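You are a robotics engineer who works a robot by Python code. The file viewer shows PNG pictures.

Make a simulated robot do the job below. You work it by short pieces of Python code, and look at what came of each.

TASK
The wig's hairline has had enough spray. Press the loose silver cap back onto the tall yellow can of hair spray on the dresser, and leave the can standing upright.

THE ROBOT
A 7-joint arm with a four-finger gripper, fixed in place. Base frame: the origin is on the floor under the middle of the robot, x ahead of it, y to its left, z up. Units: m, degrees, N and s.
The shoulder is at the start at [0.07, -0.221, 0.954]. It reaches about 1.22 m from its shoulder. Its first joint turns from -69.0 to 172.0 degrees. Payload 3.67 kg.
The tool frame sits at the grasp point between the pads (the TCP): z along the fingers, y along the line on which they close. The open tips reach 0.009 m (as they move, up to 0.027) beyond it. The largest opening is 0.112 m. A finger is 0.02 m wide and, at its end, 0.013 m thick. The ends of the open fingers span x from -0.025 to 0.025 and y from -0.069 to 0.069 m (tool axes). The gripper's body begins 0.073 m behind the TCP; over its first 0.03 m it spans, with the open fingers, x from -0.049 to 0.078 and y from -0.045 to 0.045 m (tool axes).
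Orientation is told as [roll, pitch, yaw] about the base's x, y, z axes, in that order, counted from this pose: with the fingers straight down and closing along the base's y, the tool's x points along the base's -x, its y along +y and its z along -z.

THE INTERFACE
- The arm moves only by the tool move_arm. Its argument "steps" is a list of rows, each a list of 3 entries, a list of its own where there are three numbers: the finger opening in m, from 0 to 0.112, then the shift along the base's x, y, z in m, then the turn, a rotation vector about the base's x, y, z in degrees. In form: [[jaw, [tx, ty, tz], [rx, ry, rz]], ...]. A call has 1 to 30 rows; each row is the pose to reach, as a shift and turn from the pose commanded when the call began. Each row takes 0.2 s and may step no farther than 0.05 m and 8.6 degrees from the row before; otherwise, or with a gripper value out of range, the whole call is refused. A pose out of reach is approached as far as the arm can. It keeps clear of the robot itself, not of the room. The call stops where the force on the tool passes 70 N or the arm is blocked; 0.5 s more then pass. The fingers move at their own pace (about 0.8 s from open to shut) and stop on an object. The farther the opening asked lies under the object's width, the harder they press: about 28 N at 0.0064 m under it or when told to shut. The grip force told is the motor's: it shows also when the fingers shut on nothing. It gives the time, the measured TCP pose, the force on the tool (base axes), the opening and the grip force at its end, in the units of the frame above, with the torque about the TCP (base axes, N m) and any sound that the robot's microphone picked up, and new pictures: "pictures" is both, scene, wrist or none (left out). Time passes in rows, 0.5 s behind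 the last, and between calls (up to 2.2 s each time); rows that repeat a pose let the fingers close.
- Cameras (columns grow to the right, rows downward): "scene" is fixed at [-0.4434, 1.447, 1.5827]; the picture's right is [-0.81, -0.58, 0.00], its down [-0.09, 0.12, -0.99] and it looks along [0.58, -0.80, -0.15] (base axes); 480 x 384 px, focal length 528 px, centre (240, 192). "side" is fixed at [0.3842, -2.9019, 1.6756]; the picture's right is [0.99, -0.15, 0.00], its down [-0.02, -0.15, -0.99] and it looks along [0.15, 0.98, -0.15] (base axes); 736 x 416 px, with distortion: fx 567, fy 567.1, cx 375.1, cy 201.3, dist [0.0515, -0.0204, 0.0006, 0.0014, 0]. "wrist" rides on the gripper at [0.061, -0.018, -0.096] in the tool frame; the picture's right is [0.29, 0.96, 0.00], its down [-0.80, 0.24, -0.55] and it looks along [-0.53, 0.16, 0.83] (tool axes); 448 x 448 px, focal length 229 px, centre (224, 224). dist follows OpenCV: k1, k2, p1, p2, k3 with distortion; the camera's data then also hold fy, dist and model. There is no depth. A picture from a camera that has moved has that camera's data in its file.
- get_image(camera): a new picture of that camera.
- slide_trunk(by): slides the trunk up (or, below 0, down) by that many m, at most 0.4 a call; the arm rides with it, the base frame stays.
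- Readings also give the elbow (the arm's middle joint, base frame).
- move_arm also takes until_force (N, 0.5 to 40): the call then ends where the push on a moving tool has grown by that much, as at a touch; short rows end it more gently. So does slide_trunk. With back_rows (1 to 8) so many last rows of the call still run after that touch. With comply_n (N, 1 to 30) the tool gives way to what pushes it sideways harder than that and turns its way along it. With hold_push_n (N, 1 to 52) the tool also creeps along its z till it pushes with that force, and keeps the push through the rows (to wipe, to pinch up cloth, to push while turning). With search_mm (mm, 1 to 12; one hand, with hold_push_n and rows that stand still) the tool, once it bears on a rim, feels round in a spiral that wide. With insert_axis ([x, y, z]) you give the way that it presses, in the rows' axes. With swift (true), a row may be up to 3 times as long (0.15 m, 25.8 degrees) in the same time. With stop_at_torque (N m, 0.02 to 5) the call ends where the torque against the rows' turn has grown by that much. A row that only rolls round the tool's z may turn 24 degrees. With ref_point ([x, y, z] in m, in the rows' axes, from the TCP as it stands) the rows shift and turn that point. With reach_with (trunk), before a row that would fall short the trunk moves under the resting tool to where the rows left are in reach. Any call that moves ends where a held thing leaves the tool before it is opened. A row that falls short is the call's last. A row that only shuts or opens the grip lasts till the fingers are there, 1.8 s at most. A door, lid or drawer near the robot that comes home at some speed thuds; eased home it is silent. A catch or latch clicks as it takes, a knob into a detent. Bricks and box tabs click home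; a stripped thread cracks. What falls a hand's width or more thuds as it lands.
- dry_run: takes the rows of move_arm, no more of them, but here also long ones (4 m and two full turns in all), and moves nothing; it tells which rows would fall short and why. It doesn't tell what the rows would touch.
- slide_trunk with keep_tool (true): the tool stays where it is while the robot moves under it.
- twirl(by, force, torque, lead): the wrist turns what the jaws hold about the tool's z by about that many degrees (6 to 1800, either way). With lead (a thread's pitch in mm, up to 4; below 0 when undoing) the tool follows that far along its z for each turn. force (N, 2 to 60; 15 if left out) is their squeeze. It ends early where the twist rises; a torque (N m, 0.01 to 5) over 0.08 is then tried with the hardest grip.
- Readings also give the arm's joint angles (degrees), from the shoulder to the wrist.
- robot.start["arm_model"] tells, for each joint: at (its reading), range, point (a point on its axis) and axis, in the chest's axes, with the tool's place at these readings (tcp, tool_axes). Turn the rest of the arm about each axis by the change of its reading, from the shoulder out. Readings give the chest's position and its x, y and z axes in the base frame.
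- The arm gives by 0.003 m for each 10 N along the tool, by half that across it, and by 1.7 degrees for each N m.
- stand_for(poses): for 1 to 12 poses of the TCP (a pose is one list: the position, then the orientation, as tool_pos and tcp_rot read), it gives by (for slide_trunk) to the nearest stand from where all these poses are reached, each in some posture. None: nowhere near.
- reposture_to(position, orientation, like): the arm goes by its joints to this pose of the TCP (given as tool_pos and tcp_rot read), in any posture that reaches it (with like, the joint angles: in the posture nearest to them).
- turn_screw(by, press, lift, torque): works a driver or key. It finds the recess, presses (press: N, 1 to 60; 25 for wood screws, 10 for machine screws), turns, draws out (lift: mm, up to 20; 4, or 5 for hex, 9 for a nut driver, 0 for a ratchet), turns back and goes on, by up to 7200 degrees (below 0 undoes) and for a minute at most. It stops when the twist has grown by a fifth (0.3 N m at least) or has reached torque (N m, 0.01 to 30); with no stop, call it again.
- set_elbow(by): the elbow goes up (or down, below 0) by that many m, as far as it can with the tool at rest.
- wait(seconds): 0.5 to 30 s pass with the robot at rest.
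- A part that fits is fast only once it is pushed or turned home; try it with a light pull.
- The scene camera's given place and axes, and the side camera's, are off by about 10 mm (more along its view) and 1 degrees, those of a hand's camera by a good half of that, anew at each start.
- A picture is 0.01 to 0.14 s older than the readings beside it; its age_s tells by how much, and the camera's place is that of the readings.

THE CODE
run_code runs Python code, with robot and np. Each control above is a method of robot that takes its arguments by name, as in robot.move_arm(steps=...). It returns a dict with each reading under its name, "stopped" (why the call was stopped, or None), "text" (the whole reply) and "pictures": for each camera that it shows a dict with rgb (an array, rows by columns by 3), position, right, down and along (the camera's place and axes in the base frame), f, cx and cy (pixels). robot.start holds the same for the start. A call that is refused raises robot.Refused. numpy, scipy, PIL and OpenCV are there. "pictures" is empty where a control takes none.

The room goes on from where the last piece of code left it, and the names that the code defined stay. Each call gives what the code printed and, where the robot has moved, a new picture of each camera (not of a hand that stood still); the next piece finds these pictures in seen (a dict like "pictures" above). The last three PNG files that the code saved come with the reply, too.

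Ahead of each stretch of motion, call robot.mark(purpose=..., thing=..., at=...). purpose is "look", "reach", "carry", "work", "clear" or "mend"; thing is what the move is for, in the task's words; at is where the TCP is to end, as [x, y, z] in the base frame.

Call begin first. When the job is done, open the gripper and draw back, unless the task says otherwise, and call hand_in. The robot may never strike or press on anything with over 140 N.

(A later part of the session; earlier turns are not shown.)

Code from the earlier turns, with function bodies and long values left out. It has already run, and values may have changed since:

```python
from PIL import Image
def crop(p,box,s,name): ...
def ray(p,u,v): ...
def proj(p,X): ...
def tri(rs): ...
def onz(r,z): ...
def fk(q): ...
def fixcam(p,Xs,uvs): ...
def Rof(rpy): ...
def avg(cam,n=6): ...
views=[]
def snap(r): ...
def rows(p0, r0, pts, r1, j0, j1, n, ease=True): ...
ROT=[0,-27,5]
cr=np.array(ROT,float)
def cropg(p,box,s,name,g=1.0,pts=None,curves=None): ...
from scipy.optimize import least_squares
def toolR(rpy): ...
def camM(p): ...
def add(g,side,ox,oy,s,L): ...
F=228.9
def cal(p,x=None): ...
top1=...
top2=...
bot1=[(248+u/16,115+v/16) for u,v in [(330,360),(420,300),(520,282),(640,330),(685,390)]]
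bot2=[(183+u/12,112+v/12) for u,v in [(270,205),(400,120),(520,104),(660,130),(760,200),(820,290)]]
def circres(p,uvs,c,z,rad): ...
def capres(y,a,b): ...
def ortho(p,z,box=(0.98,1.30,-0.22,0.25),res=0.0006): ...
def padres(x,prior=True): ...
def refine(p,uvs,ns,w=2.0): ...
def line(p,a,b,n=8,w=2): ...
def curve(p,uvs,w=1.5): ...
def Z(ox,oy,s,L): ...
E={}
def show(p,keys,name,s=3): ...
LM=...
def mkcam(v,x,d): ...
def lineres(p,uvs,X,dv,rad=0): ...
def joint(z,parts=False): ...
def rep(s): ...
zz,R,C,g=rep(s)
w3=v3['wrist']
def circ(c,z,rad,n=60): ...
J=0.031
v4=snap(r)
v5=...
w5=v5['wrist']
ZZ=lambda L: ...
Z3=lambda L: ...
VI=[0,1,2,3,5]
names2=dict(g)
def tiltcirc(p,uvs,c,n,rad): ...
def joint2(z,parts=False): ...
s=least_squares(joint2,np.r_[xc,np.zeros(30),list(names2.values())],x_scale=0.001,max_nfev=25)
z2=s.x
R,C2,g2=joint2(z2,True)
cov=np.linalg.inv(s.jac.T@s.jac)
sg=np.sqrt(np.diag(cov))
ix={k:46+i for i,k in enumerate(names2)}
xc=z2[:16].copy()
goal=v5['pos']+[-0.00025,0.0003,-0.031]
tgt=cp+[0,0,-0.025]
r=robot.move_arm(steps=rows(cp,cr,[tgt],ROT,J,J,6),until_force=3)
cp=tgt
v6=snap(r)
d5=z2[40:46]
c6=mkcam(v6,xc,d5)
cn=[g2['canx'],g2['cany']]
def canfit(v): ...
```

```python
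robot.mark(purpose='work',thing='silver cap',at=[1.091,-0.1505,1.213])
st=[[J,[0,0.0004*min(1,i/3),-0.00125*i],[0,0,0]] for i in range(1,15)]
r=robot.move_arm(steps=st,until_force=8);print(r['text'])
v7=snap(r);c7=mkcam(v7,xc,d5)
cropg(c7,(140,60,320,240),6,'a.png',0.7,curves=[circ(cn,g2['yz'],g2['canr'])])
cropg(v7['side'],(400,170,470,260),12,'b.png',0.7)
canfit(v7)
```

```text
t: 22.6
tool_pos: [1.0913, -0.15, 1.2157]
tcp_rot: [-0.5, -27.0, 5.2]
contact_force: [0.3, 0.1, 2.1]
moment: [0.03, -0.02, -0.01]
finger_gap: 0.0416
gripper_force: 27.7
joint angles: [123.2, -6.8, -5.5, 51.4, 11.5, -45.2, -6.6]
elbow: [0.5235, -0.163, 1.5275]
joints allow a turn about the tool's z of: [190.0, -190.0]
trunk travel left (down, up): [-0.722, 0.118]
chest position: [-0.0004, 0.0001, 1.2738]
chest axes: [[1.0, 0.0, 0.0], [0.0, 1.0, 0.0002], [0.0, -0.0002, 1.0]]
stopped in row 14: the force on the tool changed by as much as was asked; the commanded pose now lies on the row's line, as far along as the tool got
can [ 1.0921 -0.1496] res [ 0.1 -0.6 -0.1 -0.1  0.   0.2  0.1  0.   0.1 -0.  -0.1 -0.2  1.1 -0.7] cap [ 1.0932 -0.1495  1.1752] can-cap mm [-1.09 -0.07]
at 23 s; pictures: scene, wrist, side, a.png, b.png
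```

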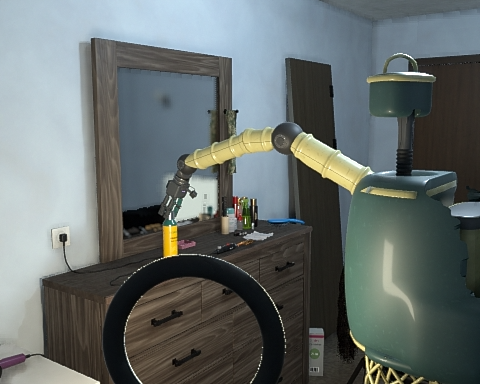

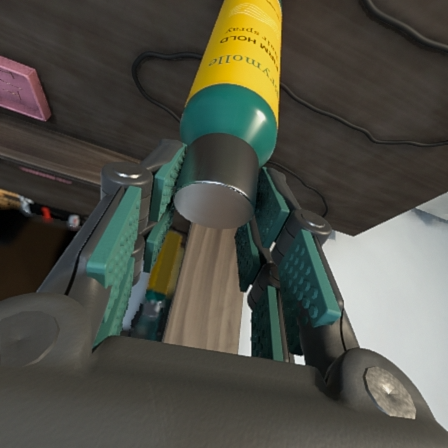

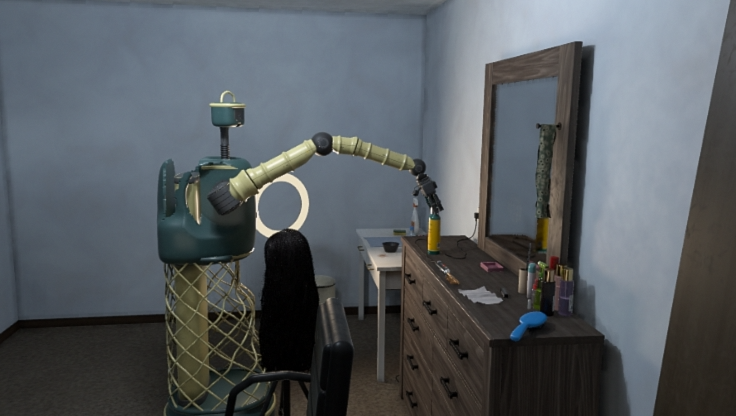

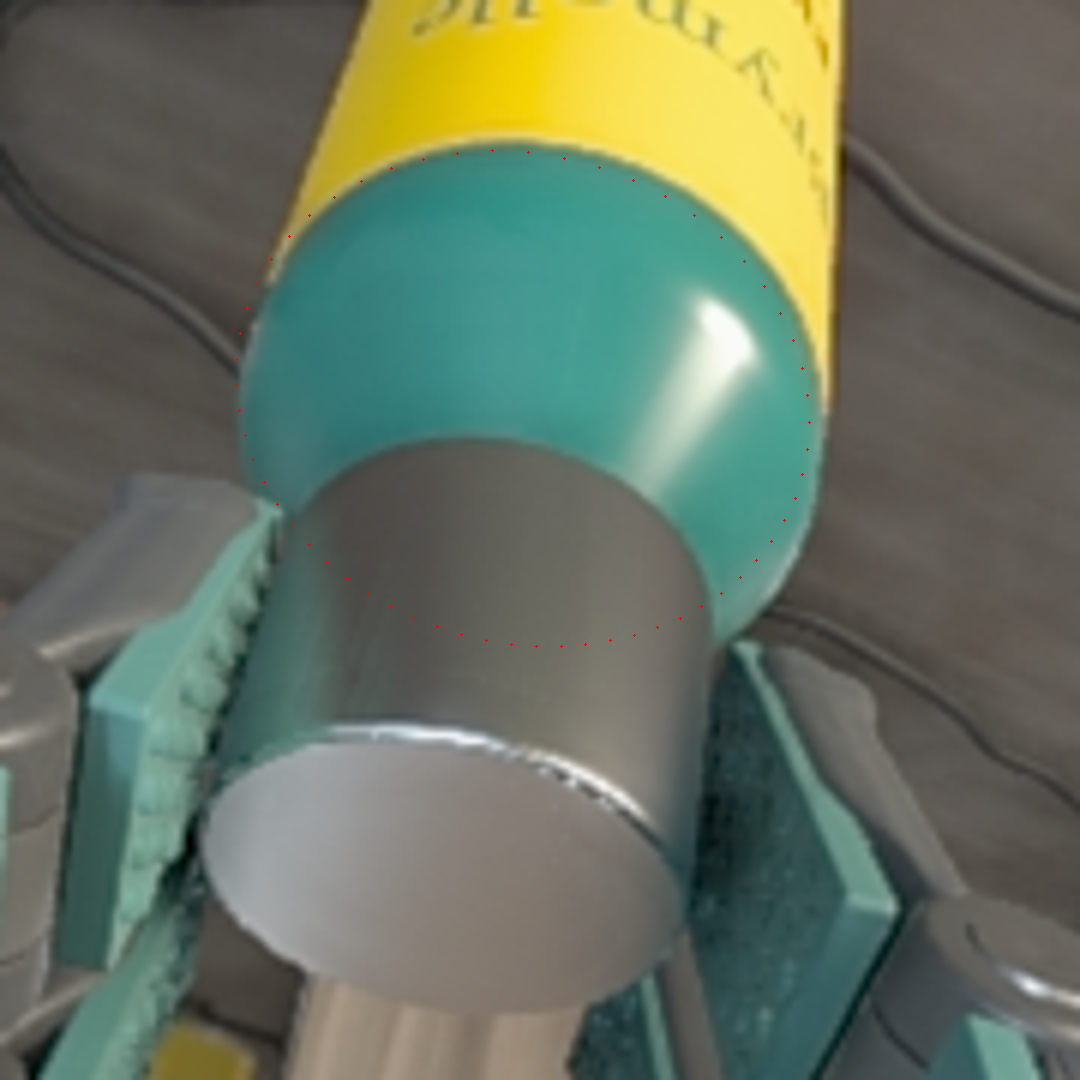

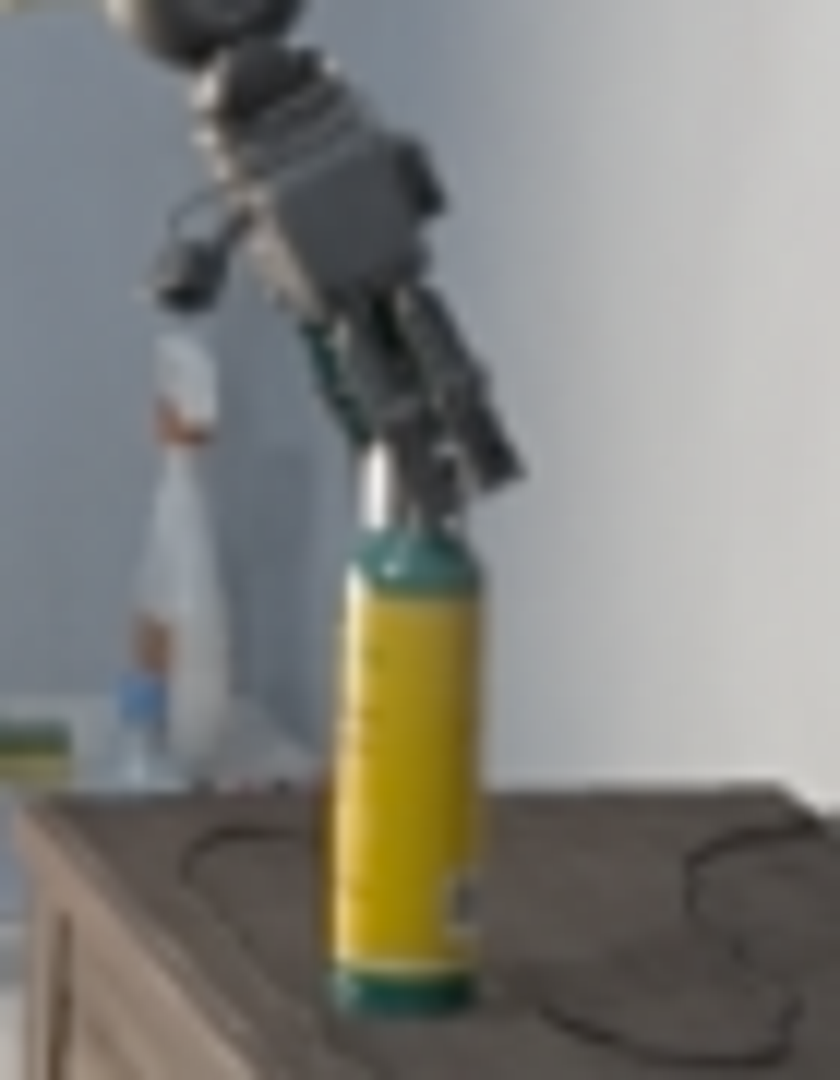

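```python
robot.mark(purpose='work',thing='silver cap',at=[1.091,-0.150,1.212])
st=[[J,[0.00007*i,0,-0.0012*i],[0,0,0]] for i in range(1,19)]
r=robot.move_arm(steps=st,until_force=28);print(r['text'])
v8=snap(r);c8=mkcam(v8,xc,d5)
cropg(c8,(140,60,320,240),6,'a.png',0.7,curves=[circ(cn,g2['yz'],g2['canr'])])
cropg(v8['side'],(400,170,470,260),12,'b.png',0.7)
canfit(v8)
```

```text
t: 26.4
tool_pos: [1.0902, -0.1496, 1.2057]
tcp_rot: [-0.2, -27.4, 5.3]
contact_force: [1.0, -0.8, 18.7]
moment: [0.0, 0.03, 0.06]
finger_gap: 0.0414
gripper_force: 26.7
joint angles: [122.7, -6.8, -5.3, 51.9, 11.4, -43.8, -6.7]
elbow: [0.5246, -0.1626, 1.5227]
joints allow a turn about the tool's z of: [190.0, -190.0]
trunk travel left (down, up): [-0.722, 0.118]
chest position: [-0.0023, -0.0001, 1.2729]
chest axes: [[1.0, 0.0, 0.0014], [0.0, 1.0, 0.0], [-0.0014, 0.0, 1.0]]
heard: snap
can [ 1.0919 -0.1497] res [ 0.4  0.  -0.2 -0.4 -0.3 -0.2  0.1  0.4  0.9  0.2 -0.1 -0.7  0.3 -1.4] cap [ 1.0924 -0.1489  1.1652] can-cap mm [-0.53 -0.84]
at 26 s; pictures: scene, wrist, side, a.png, b.png
```

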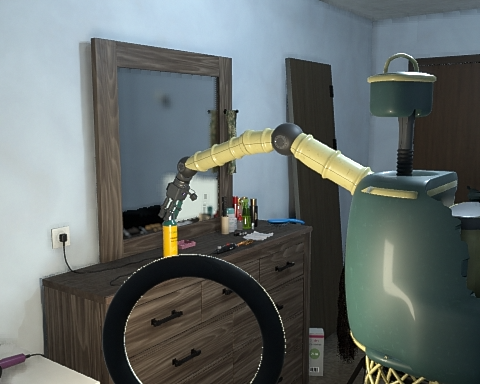

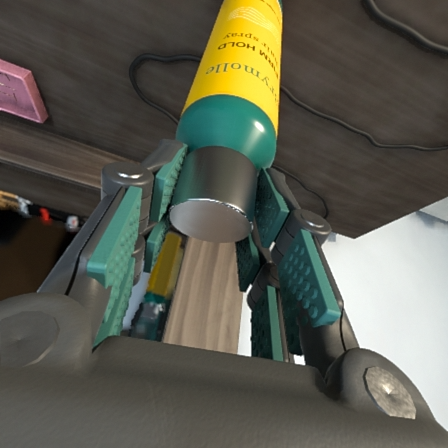

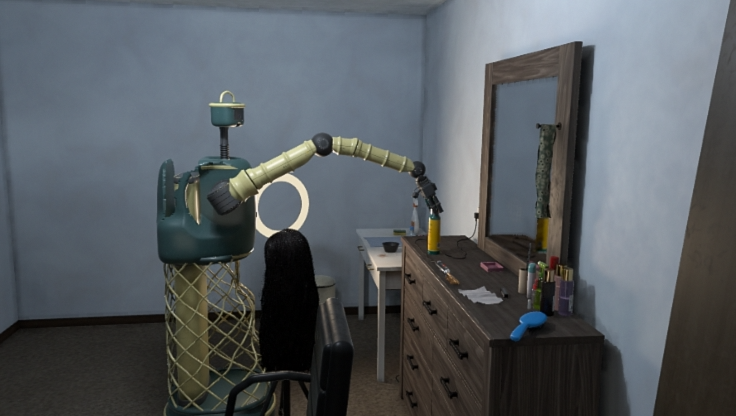

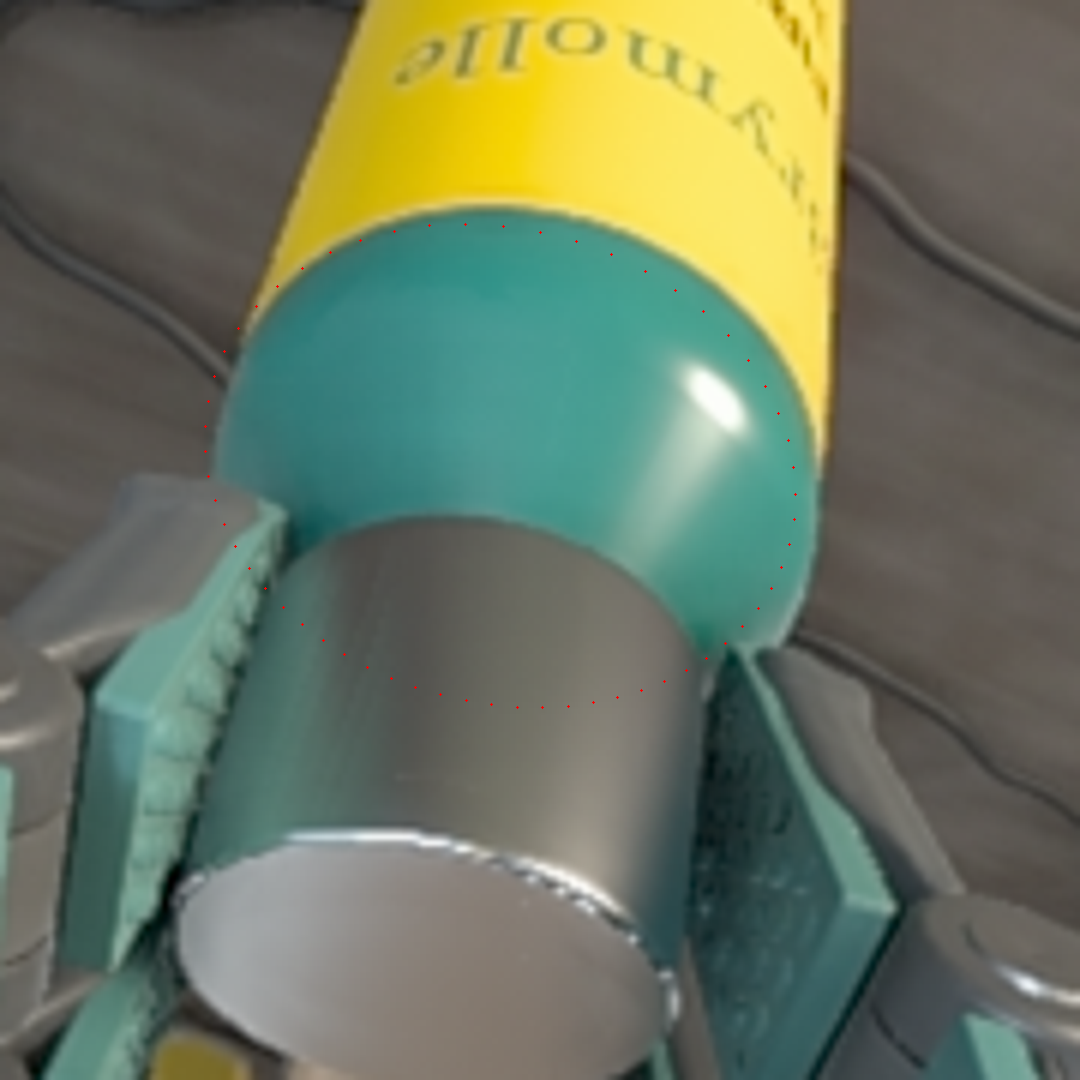

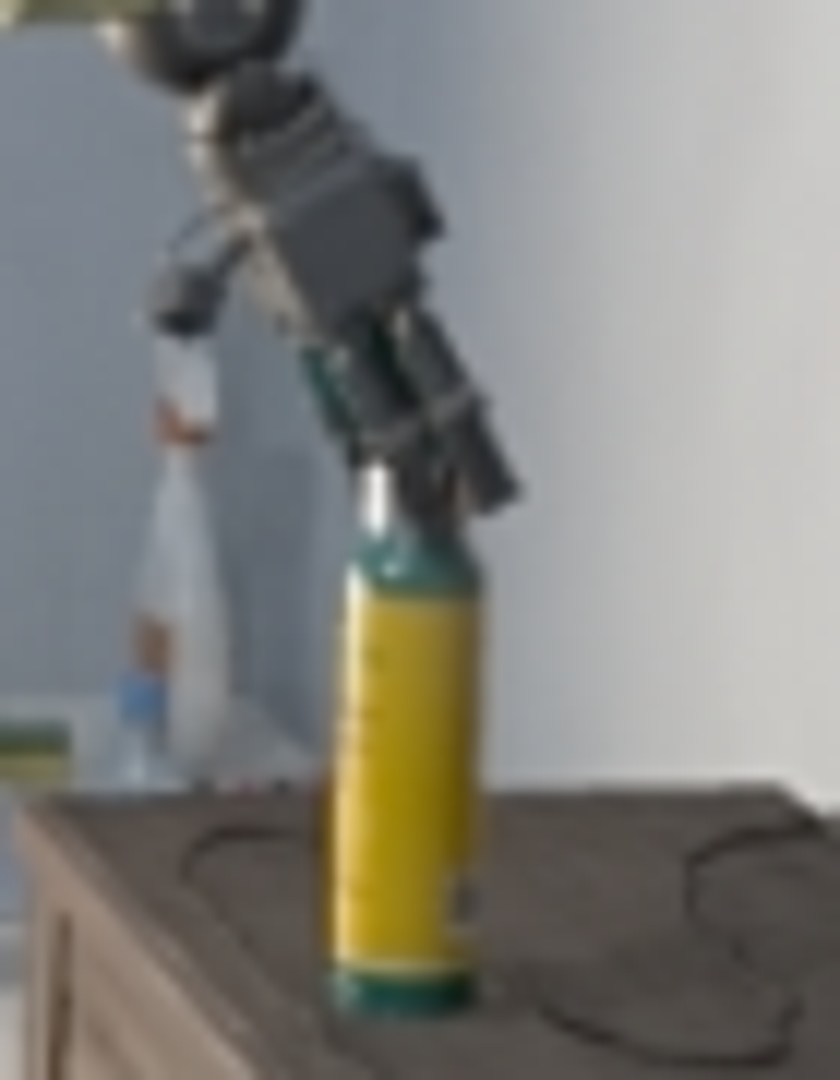

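```python
robot.mark(purpose='work',thing='silver cap',at=[1.0905,-0.1497,1.207])
st=[[J,[-0.0008*i/8,0,0.015*i/8],[0,0,0]] for i in range(1,9)]
st+= [st[-1]]*3
r=robot.move_arm(steps=st);print(r['text'])
v9=snap(r);c9=mkcam(v9,xc,d5)
cropg(c9,(140,70,320,250),6,'a.png',0.7,curves=[circ(cn,g2['yz'],g2['canr'])])
cropg(v9['side'],(400,170,470,260),12,'b.png',0.7)
canfit(v9)
```

```text
t: 28.7
tool_pos: [1.0918, -0.1492, 1.2074]
tcp_rot: [-0.4, -26.9, 5.3]
contact_force: [0.3, 0.3, -3.1]
mean force: [0.04, 0.1, -2.94]
moment: [0.0, 0.0, 0.03]
finger_gap: 0.0414
gripper_force: 26.1
joint angles: [122.8, -6.8, -5.3, 51.6, 11.3, -44.6, -6.5]
elbow: [0.5235, -0.1631, 1.5198]
joints allow a turn about the tool's z of: [190.0, -190.0]
trunk travel left (down, up): [-0.722, 0.118]
chest position: [0.0003, -0.0012, 1.2736]
chest axes: [[1.0, 0.0, -0.0006], [0.0, 1.0, 0.0003], [0.0006, -0.0003, 1.0]]
can [ 1.0933 -0.1488] res [ 0.1  0.   0.2  0.1  0.  -0.1 -0.  -0.2 -0.  -0.1 -0.2 -0.   1.6  0.2] cap [ 1.0937 -0.1487  1.1669] can-cap mm [-0.31 -0.19]
at 29 s; pictures: scene, wrist, side, a.png, b.png
```

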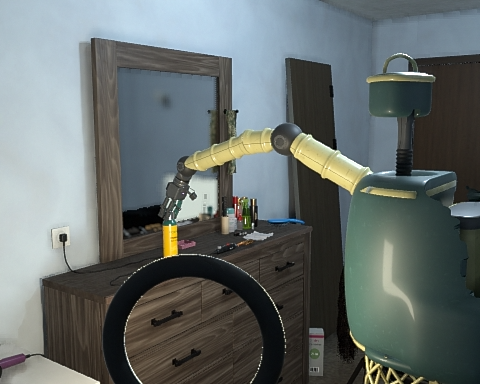

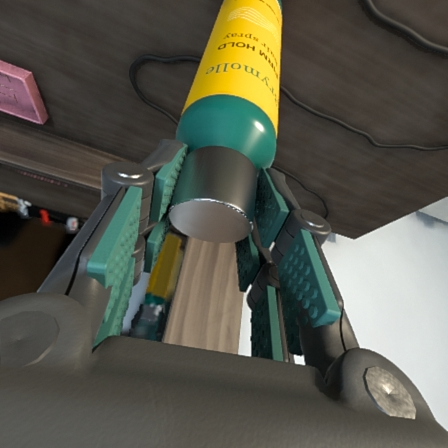

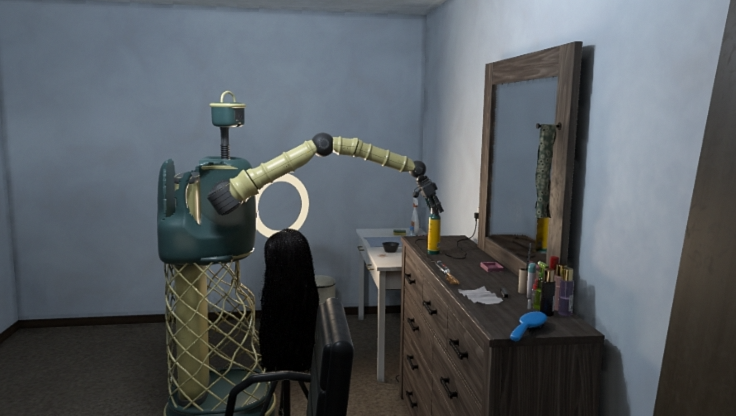

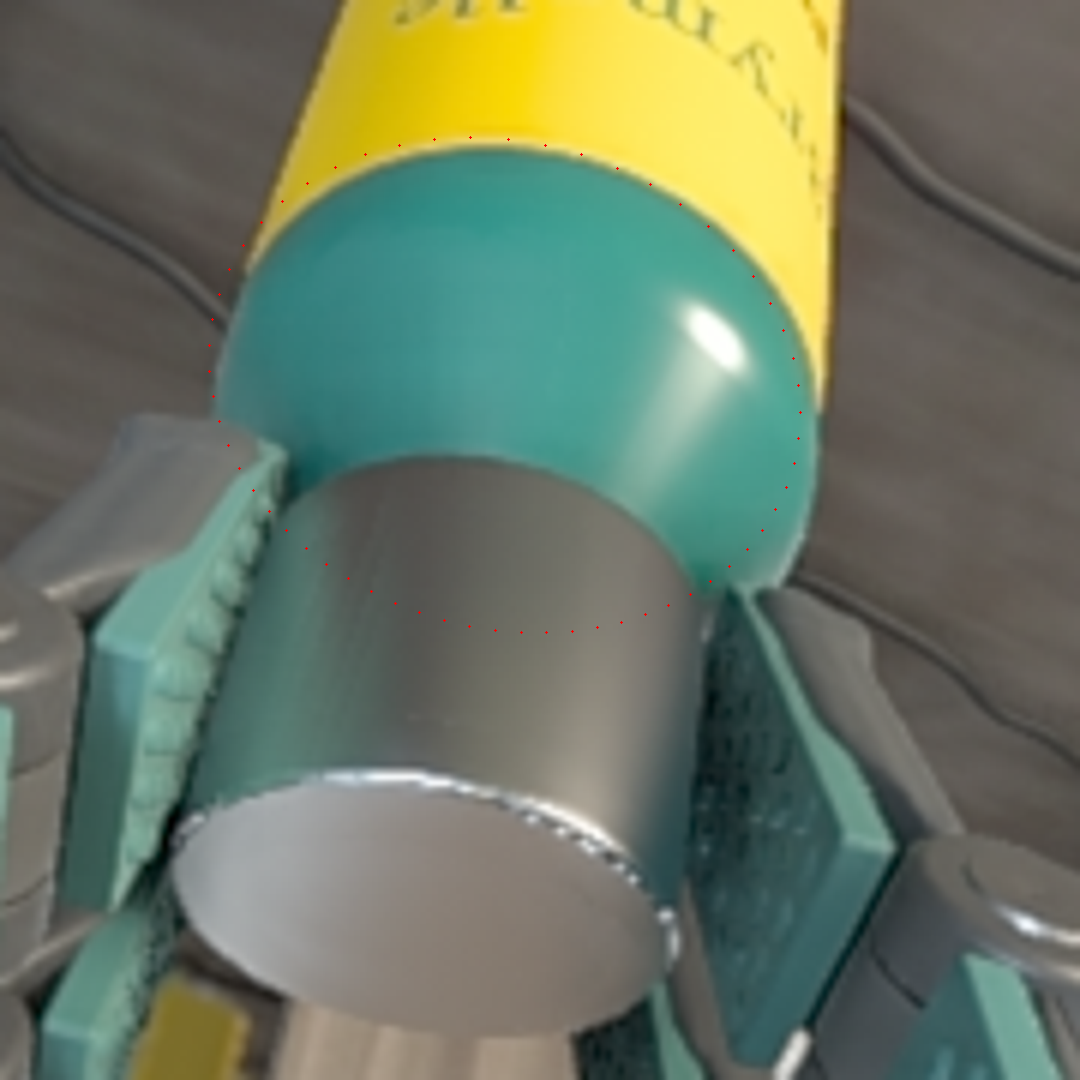

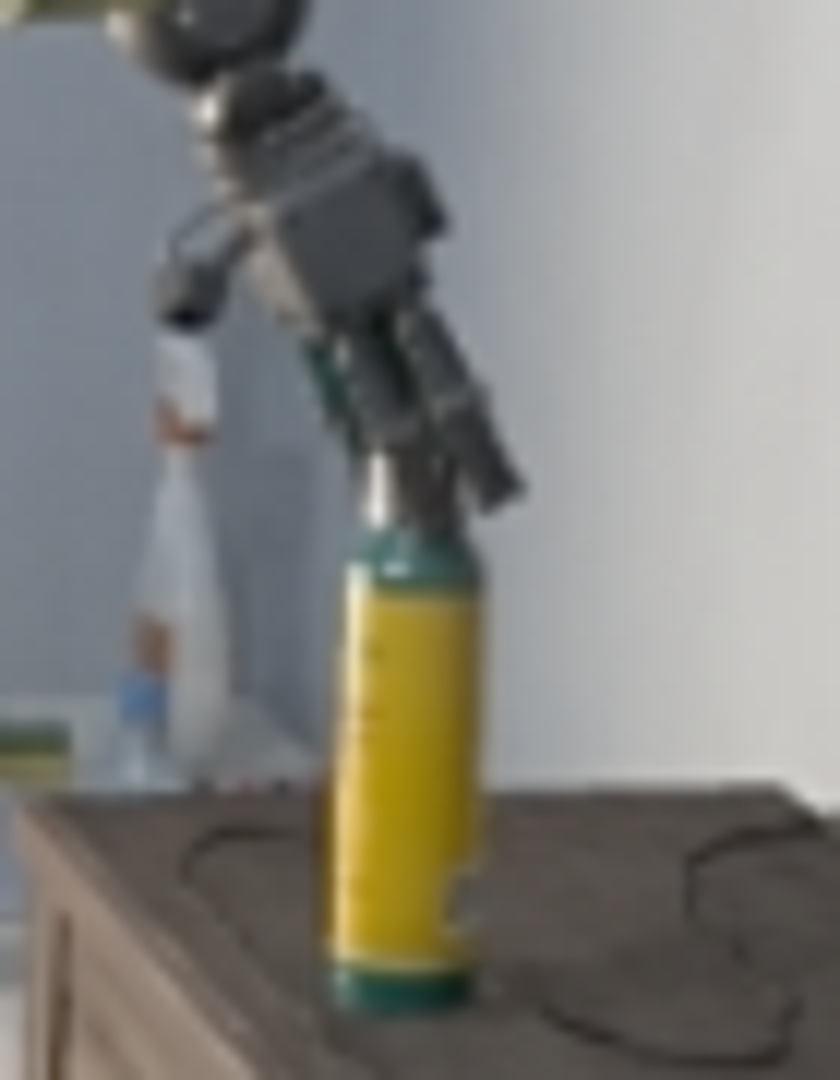

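```python
robot.mark(purpose='carry',thing='yellow can of hair spray',at=[1.0915,-0.1495,1.2055])
st=[[J,[0,0,-0.004*i/3],[0,0,0]] for i in range(1,4)]
r=robot.move_arm(steps=st);print(r['text'])
if r['contact_force'][2]>-0.6 and not r['stopped']:
    p=np.array(r['tool_pos']);tgt=p+[-0.13,-0.01,0.13]
    robot.mark(purpose='clear',thing='silver cap',at=list(tgt))
    st=[[0.075,[0,0,0],[0,0,0]]]+rows(p,cr,[p+[-0.02,0,0.08],tgt],ROT,0.075,0.11,9)
    r=robot.move_arm(steps=st);print(r['text'])
    v10=snap(r);c10=mkcam(v10,xc,d5)
    cropg(c10,(0,0,448,448),2,'a.png',0.8)
    cropg(v10['side'],(400,185,470,265),12,'b.png',0.7)
    cropg(v10['scene'],(135,185,205,265),12,'c.png',0.7)
```

```text
t: 29.8
tool_pos: [1.0909, -0.1493, 1.2056]
tcp_rot: [-0.5, -27.1, 5.2]
contact_force: [0.6, 0.5, 1.1]
moment: [0.04, -0.03, 0.0]
finger_gap: 0.0414
gripper_force: 26.8
joint angles: [122.8, -6.7, -5.3, 51.8, 11.3, -44.2, -6.6]
elbow: [0.5227, -0.1639, 1.5209]
joints allow a turn about the tool's z of: [190.0, -190.0]
trunk travel left (down, up): [-0.722, 0.118]
chest position: [-0.0003, -0.0012, 1.2727]
chest axes: [[1.0, 0.0, 0.0], [0.0, 1.0, 0.0002], [0.0, -0.0002, 1.0]]
t: 32.5
tool_pos: [0.9614, -0.1612, 1.3347]
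tcp_rot: [0.1, -27.1, 5.1]
contact_force: [1.2, -0.7, 0.0]
moment: [-0.01, 0.01, -0.02]
finger_gap: 0.1078
gripper_force: 0.0
joint angles: [144.4, -6.4, -2.7, 75.9, 11.4, -41.8, -8.5]
elbow: [0.4015, -0.1666, 1.6718]
joints allow a turn about the tool's z of: [50.0, -200.0]
trunk travel left (down, up): [-0.722, 0.118]
chest position: [-0.0002, -0.001, 1.2726]
chest axes: [[1.0, 0.0, -0.0001], [0.0, 1.0, 0.0001], [0.0001, -0.0001, 1.0]]
at 32 s; pictures: scene, wrist, side, a.png, b.png, c.png
```

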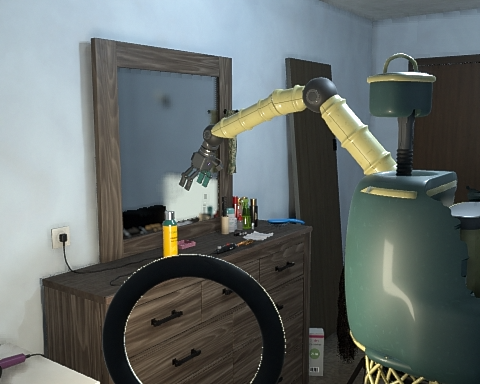

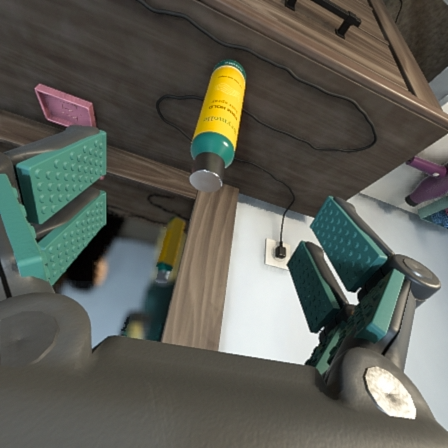

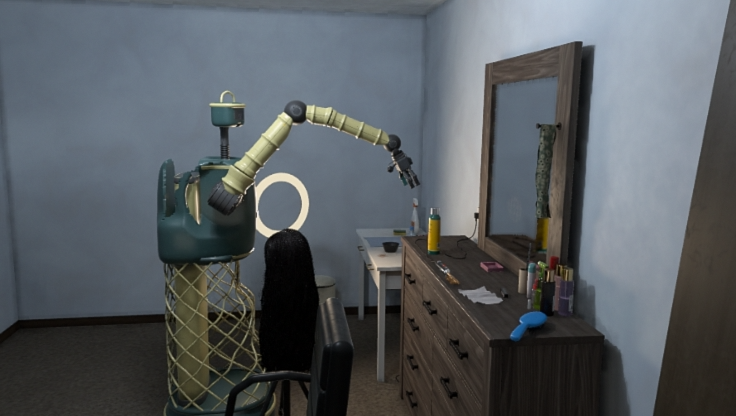

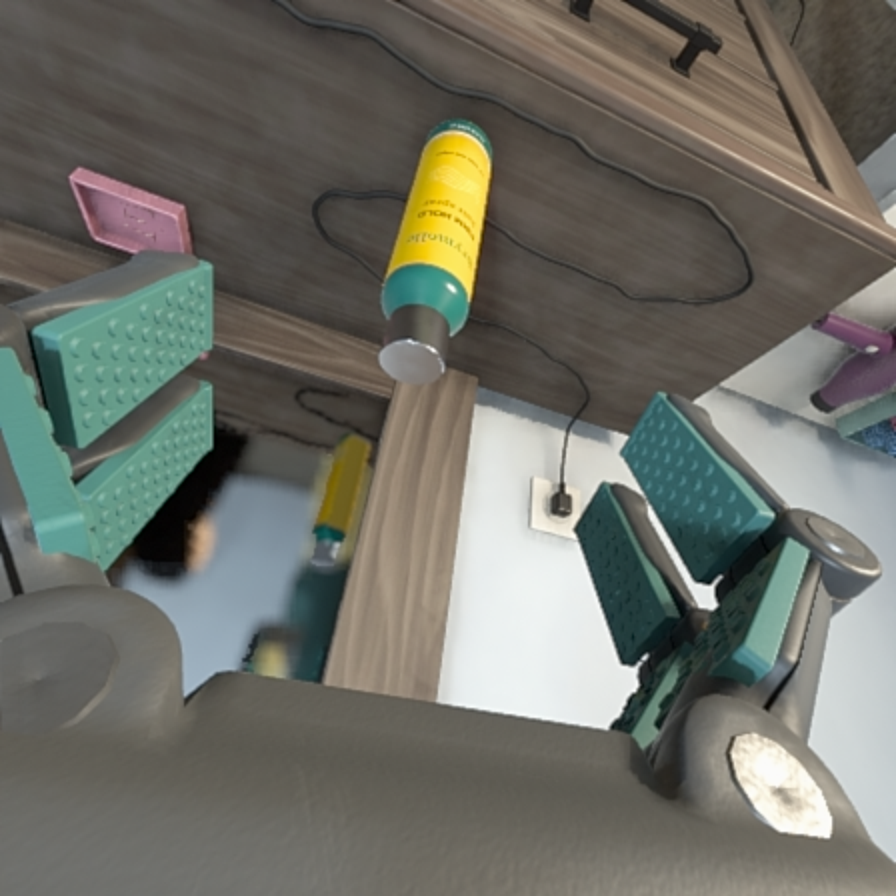

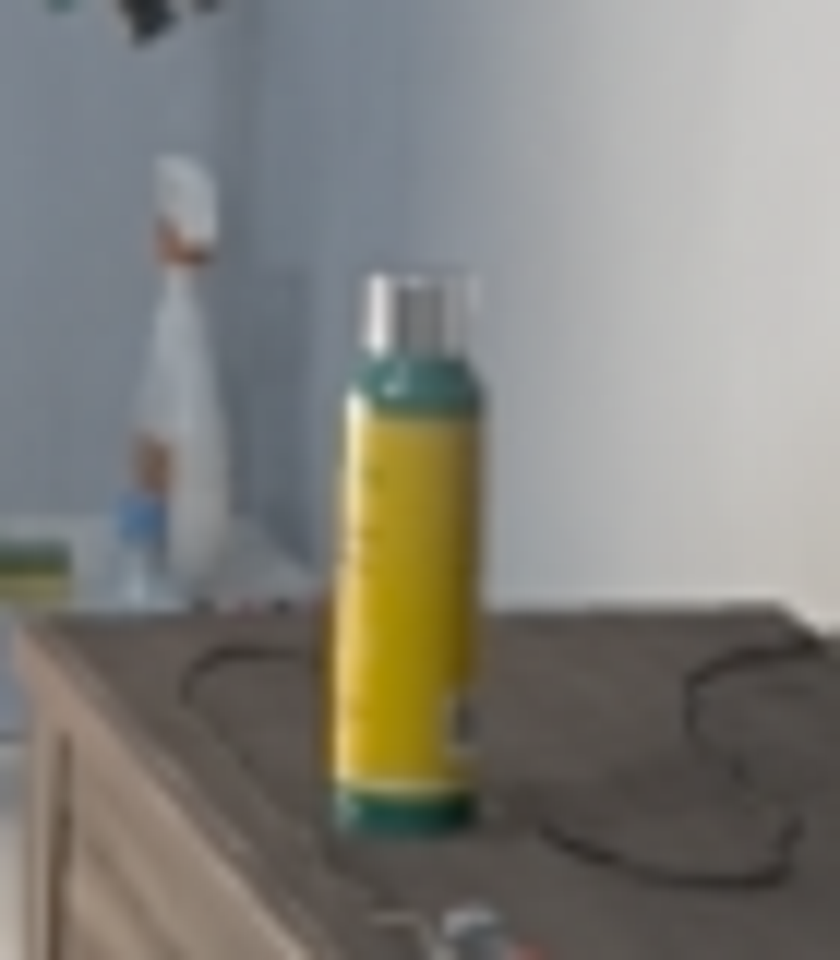

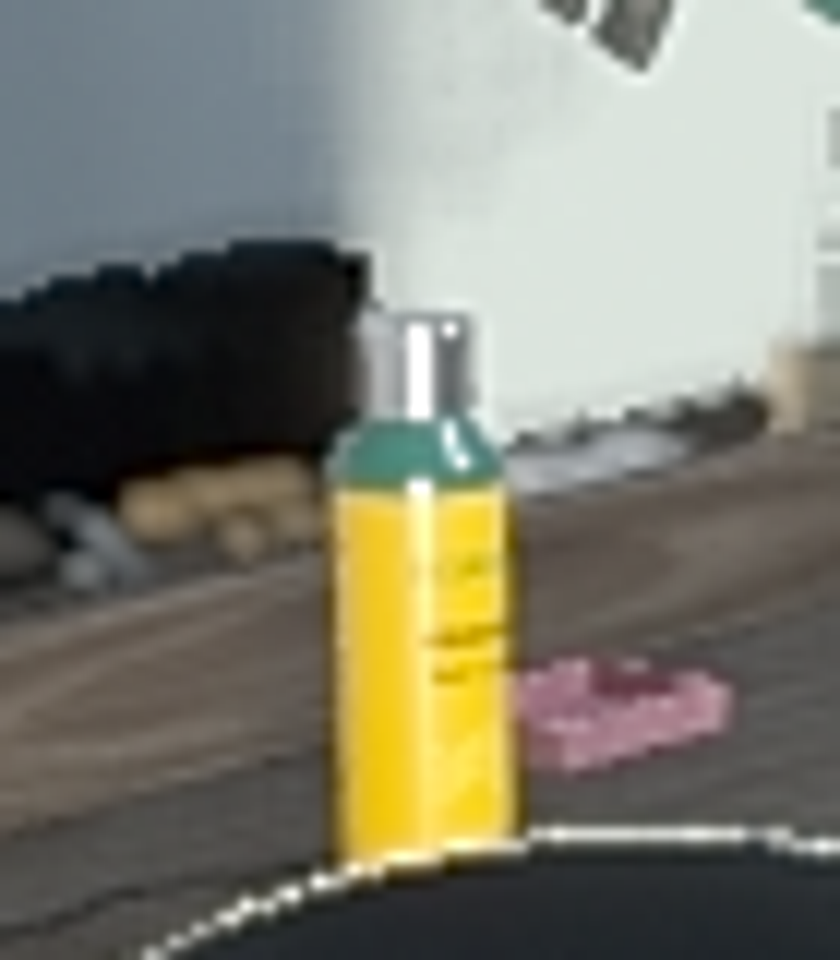

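Request:
hand_in()

```text
Handed in.
```

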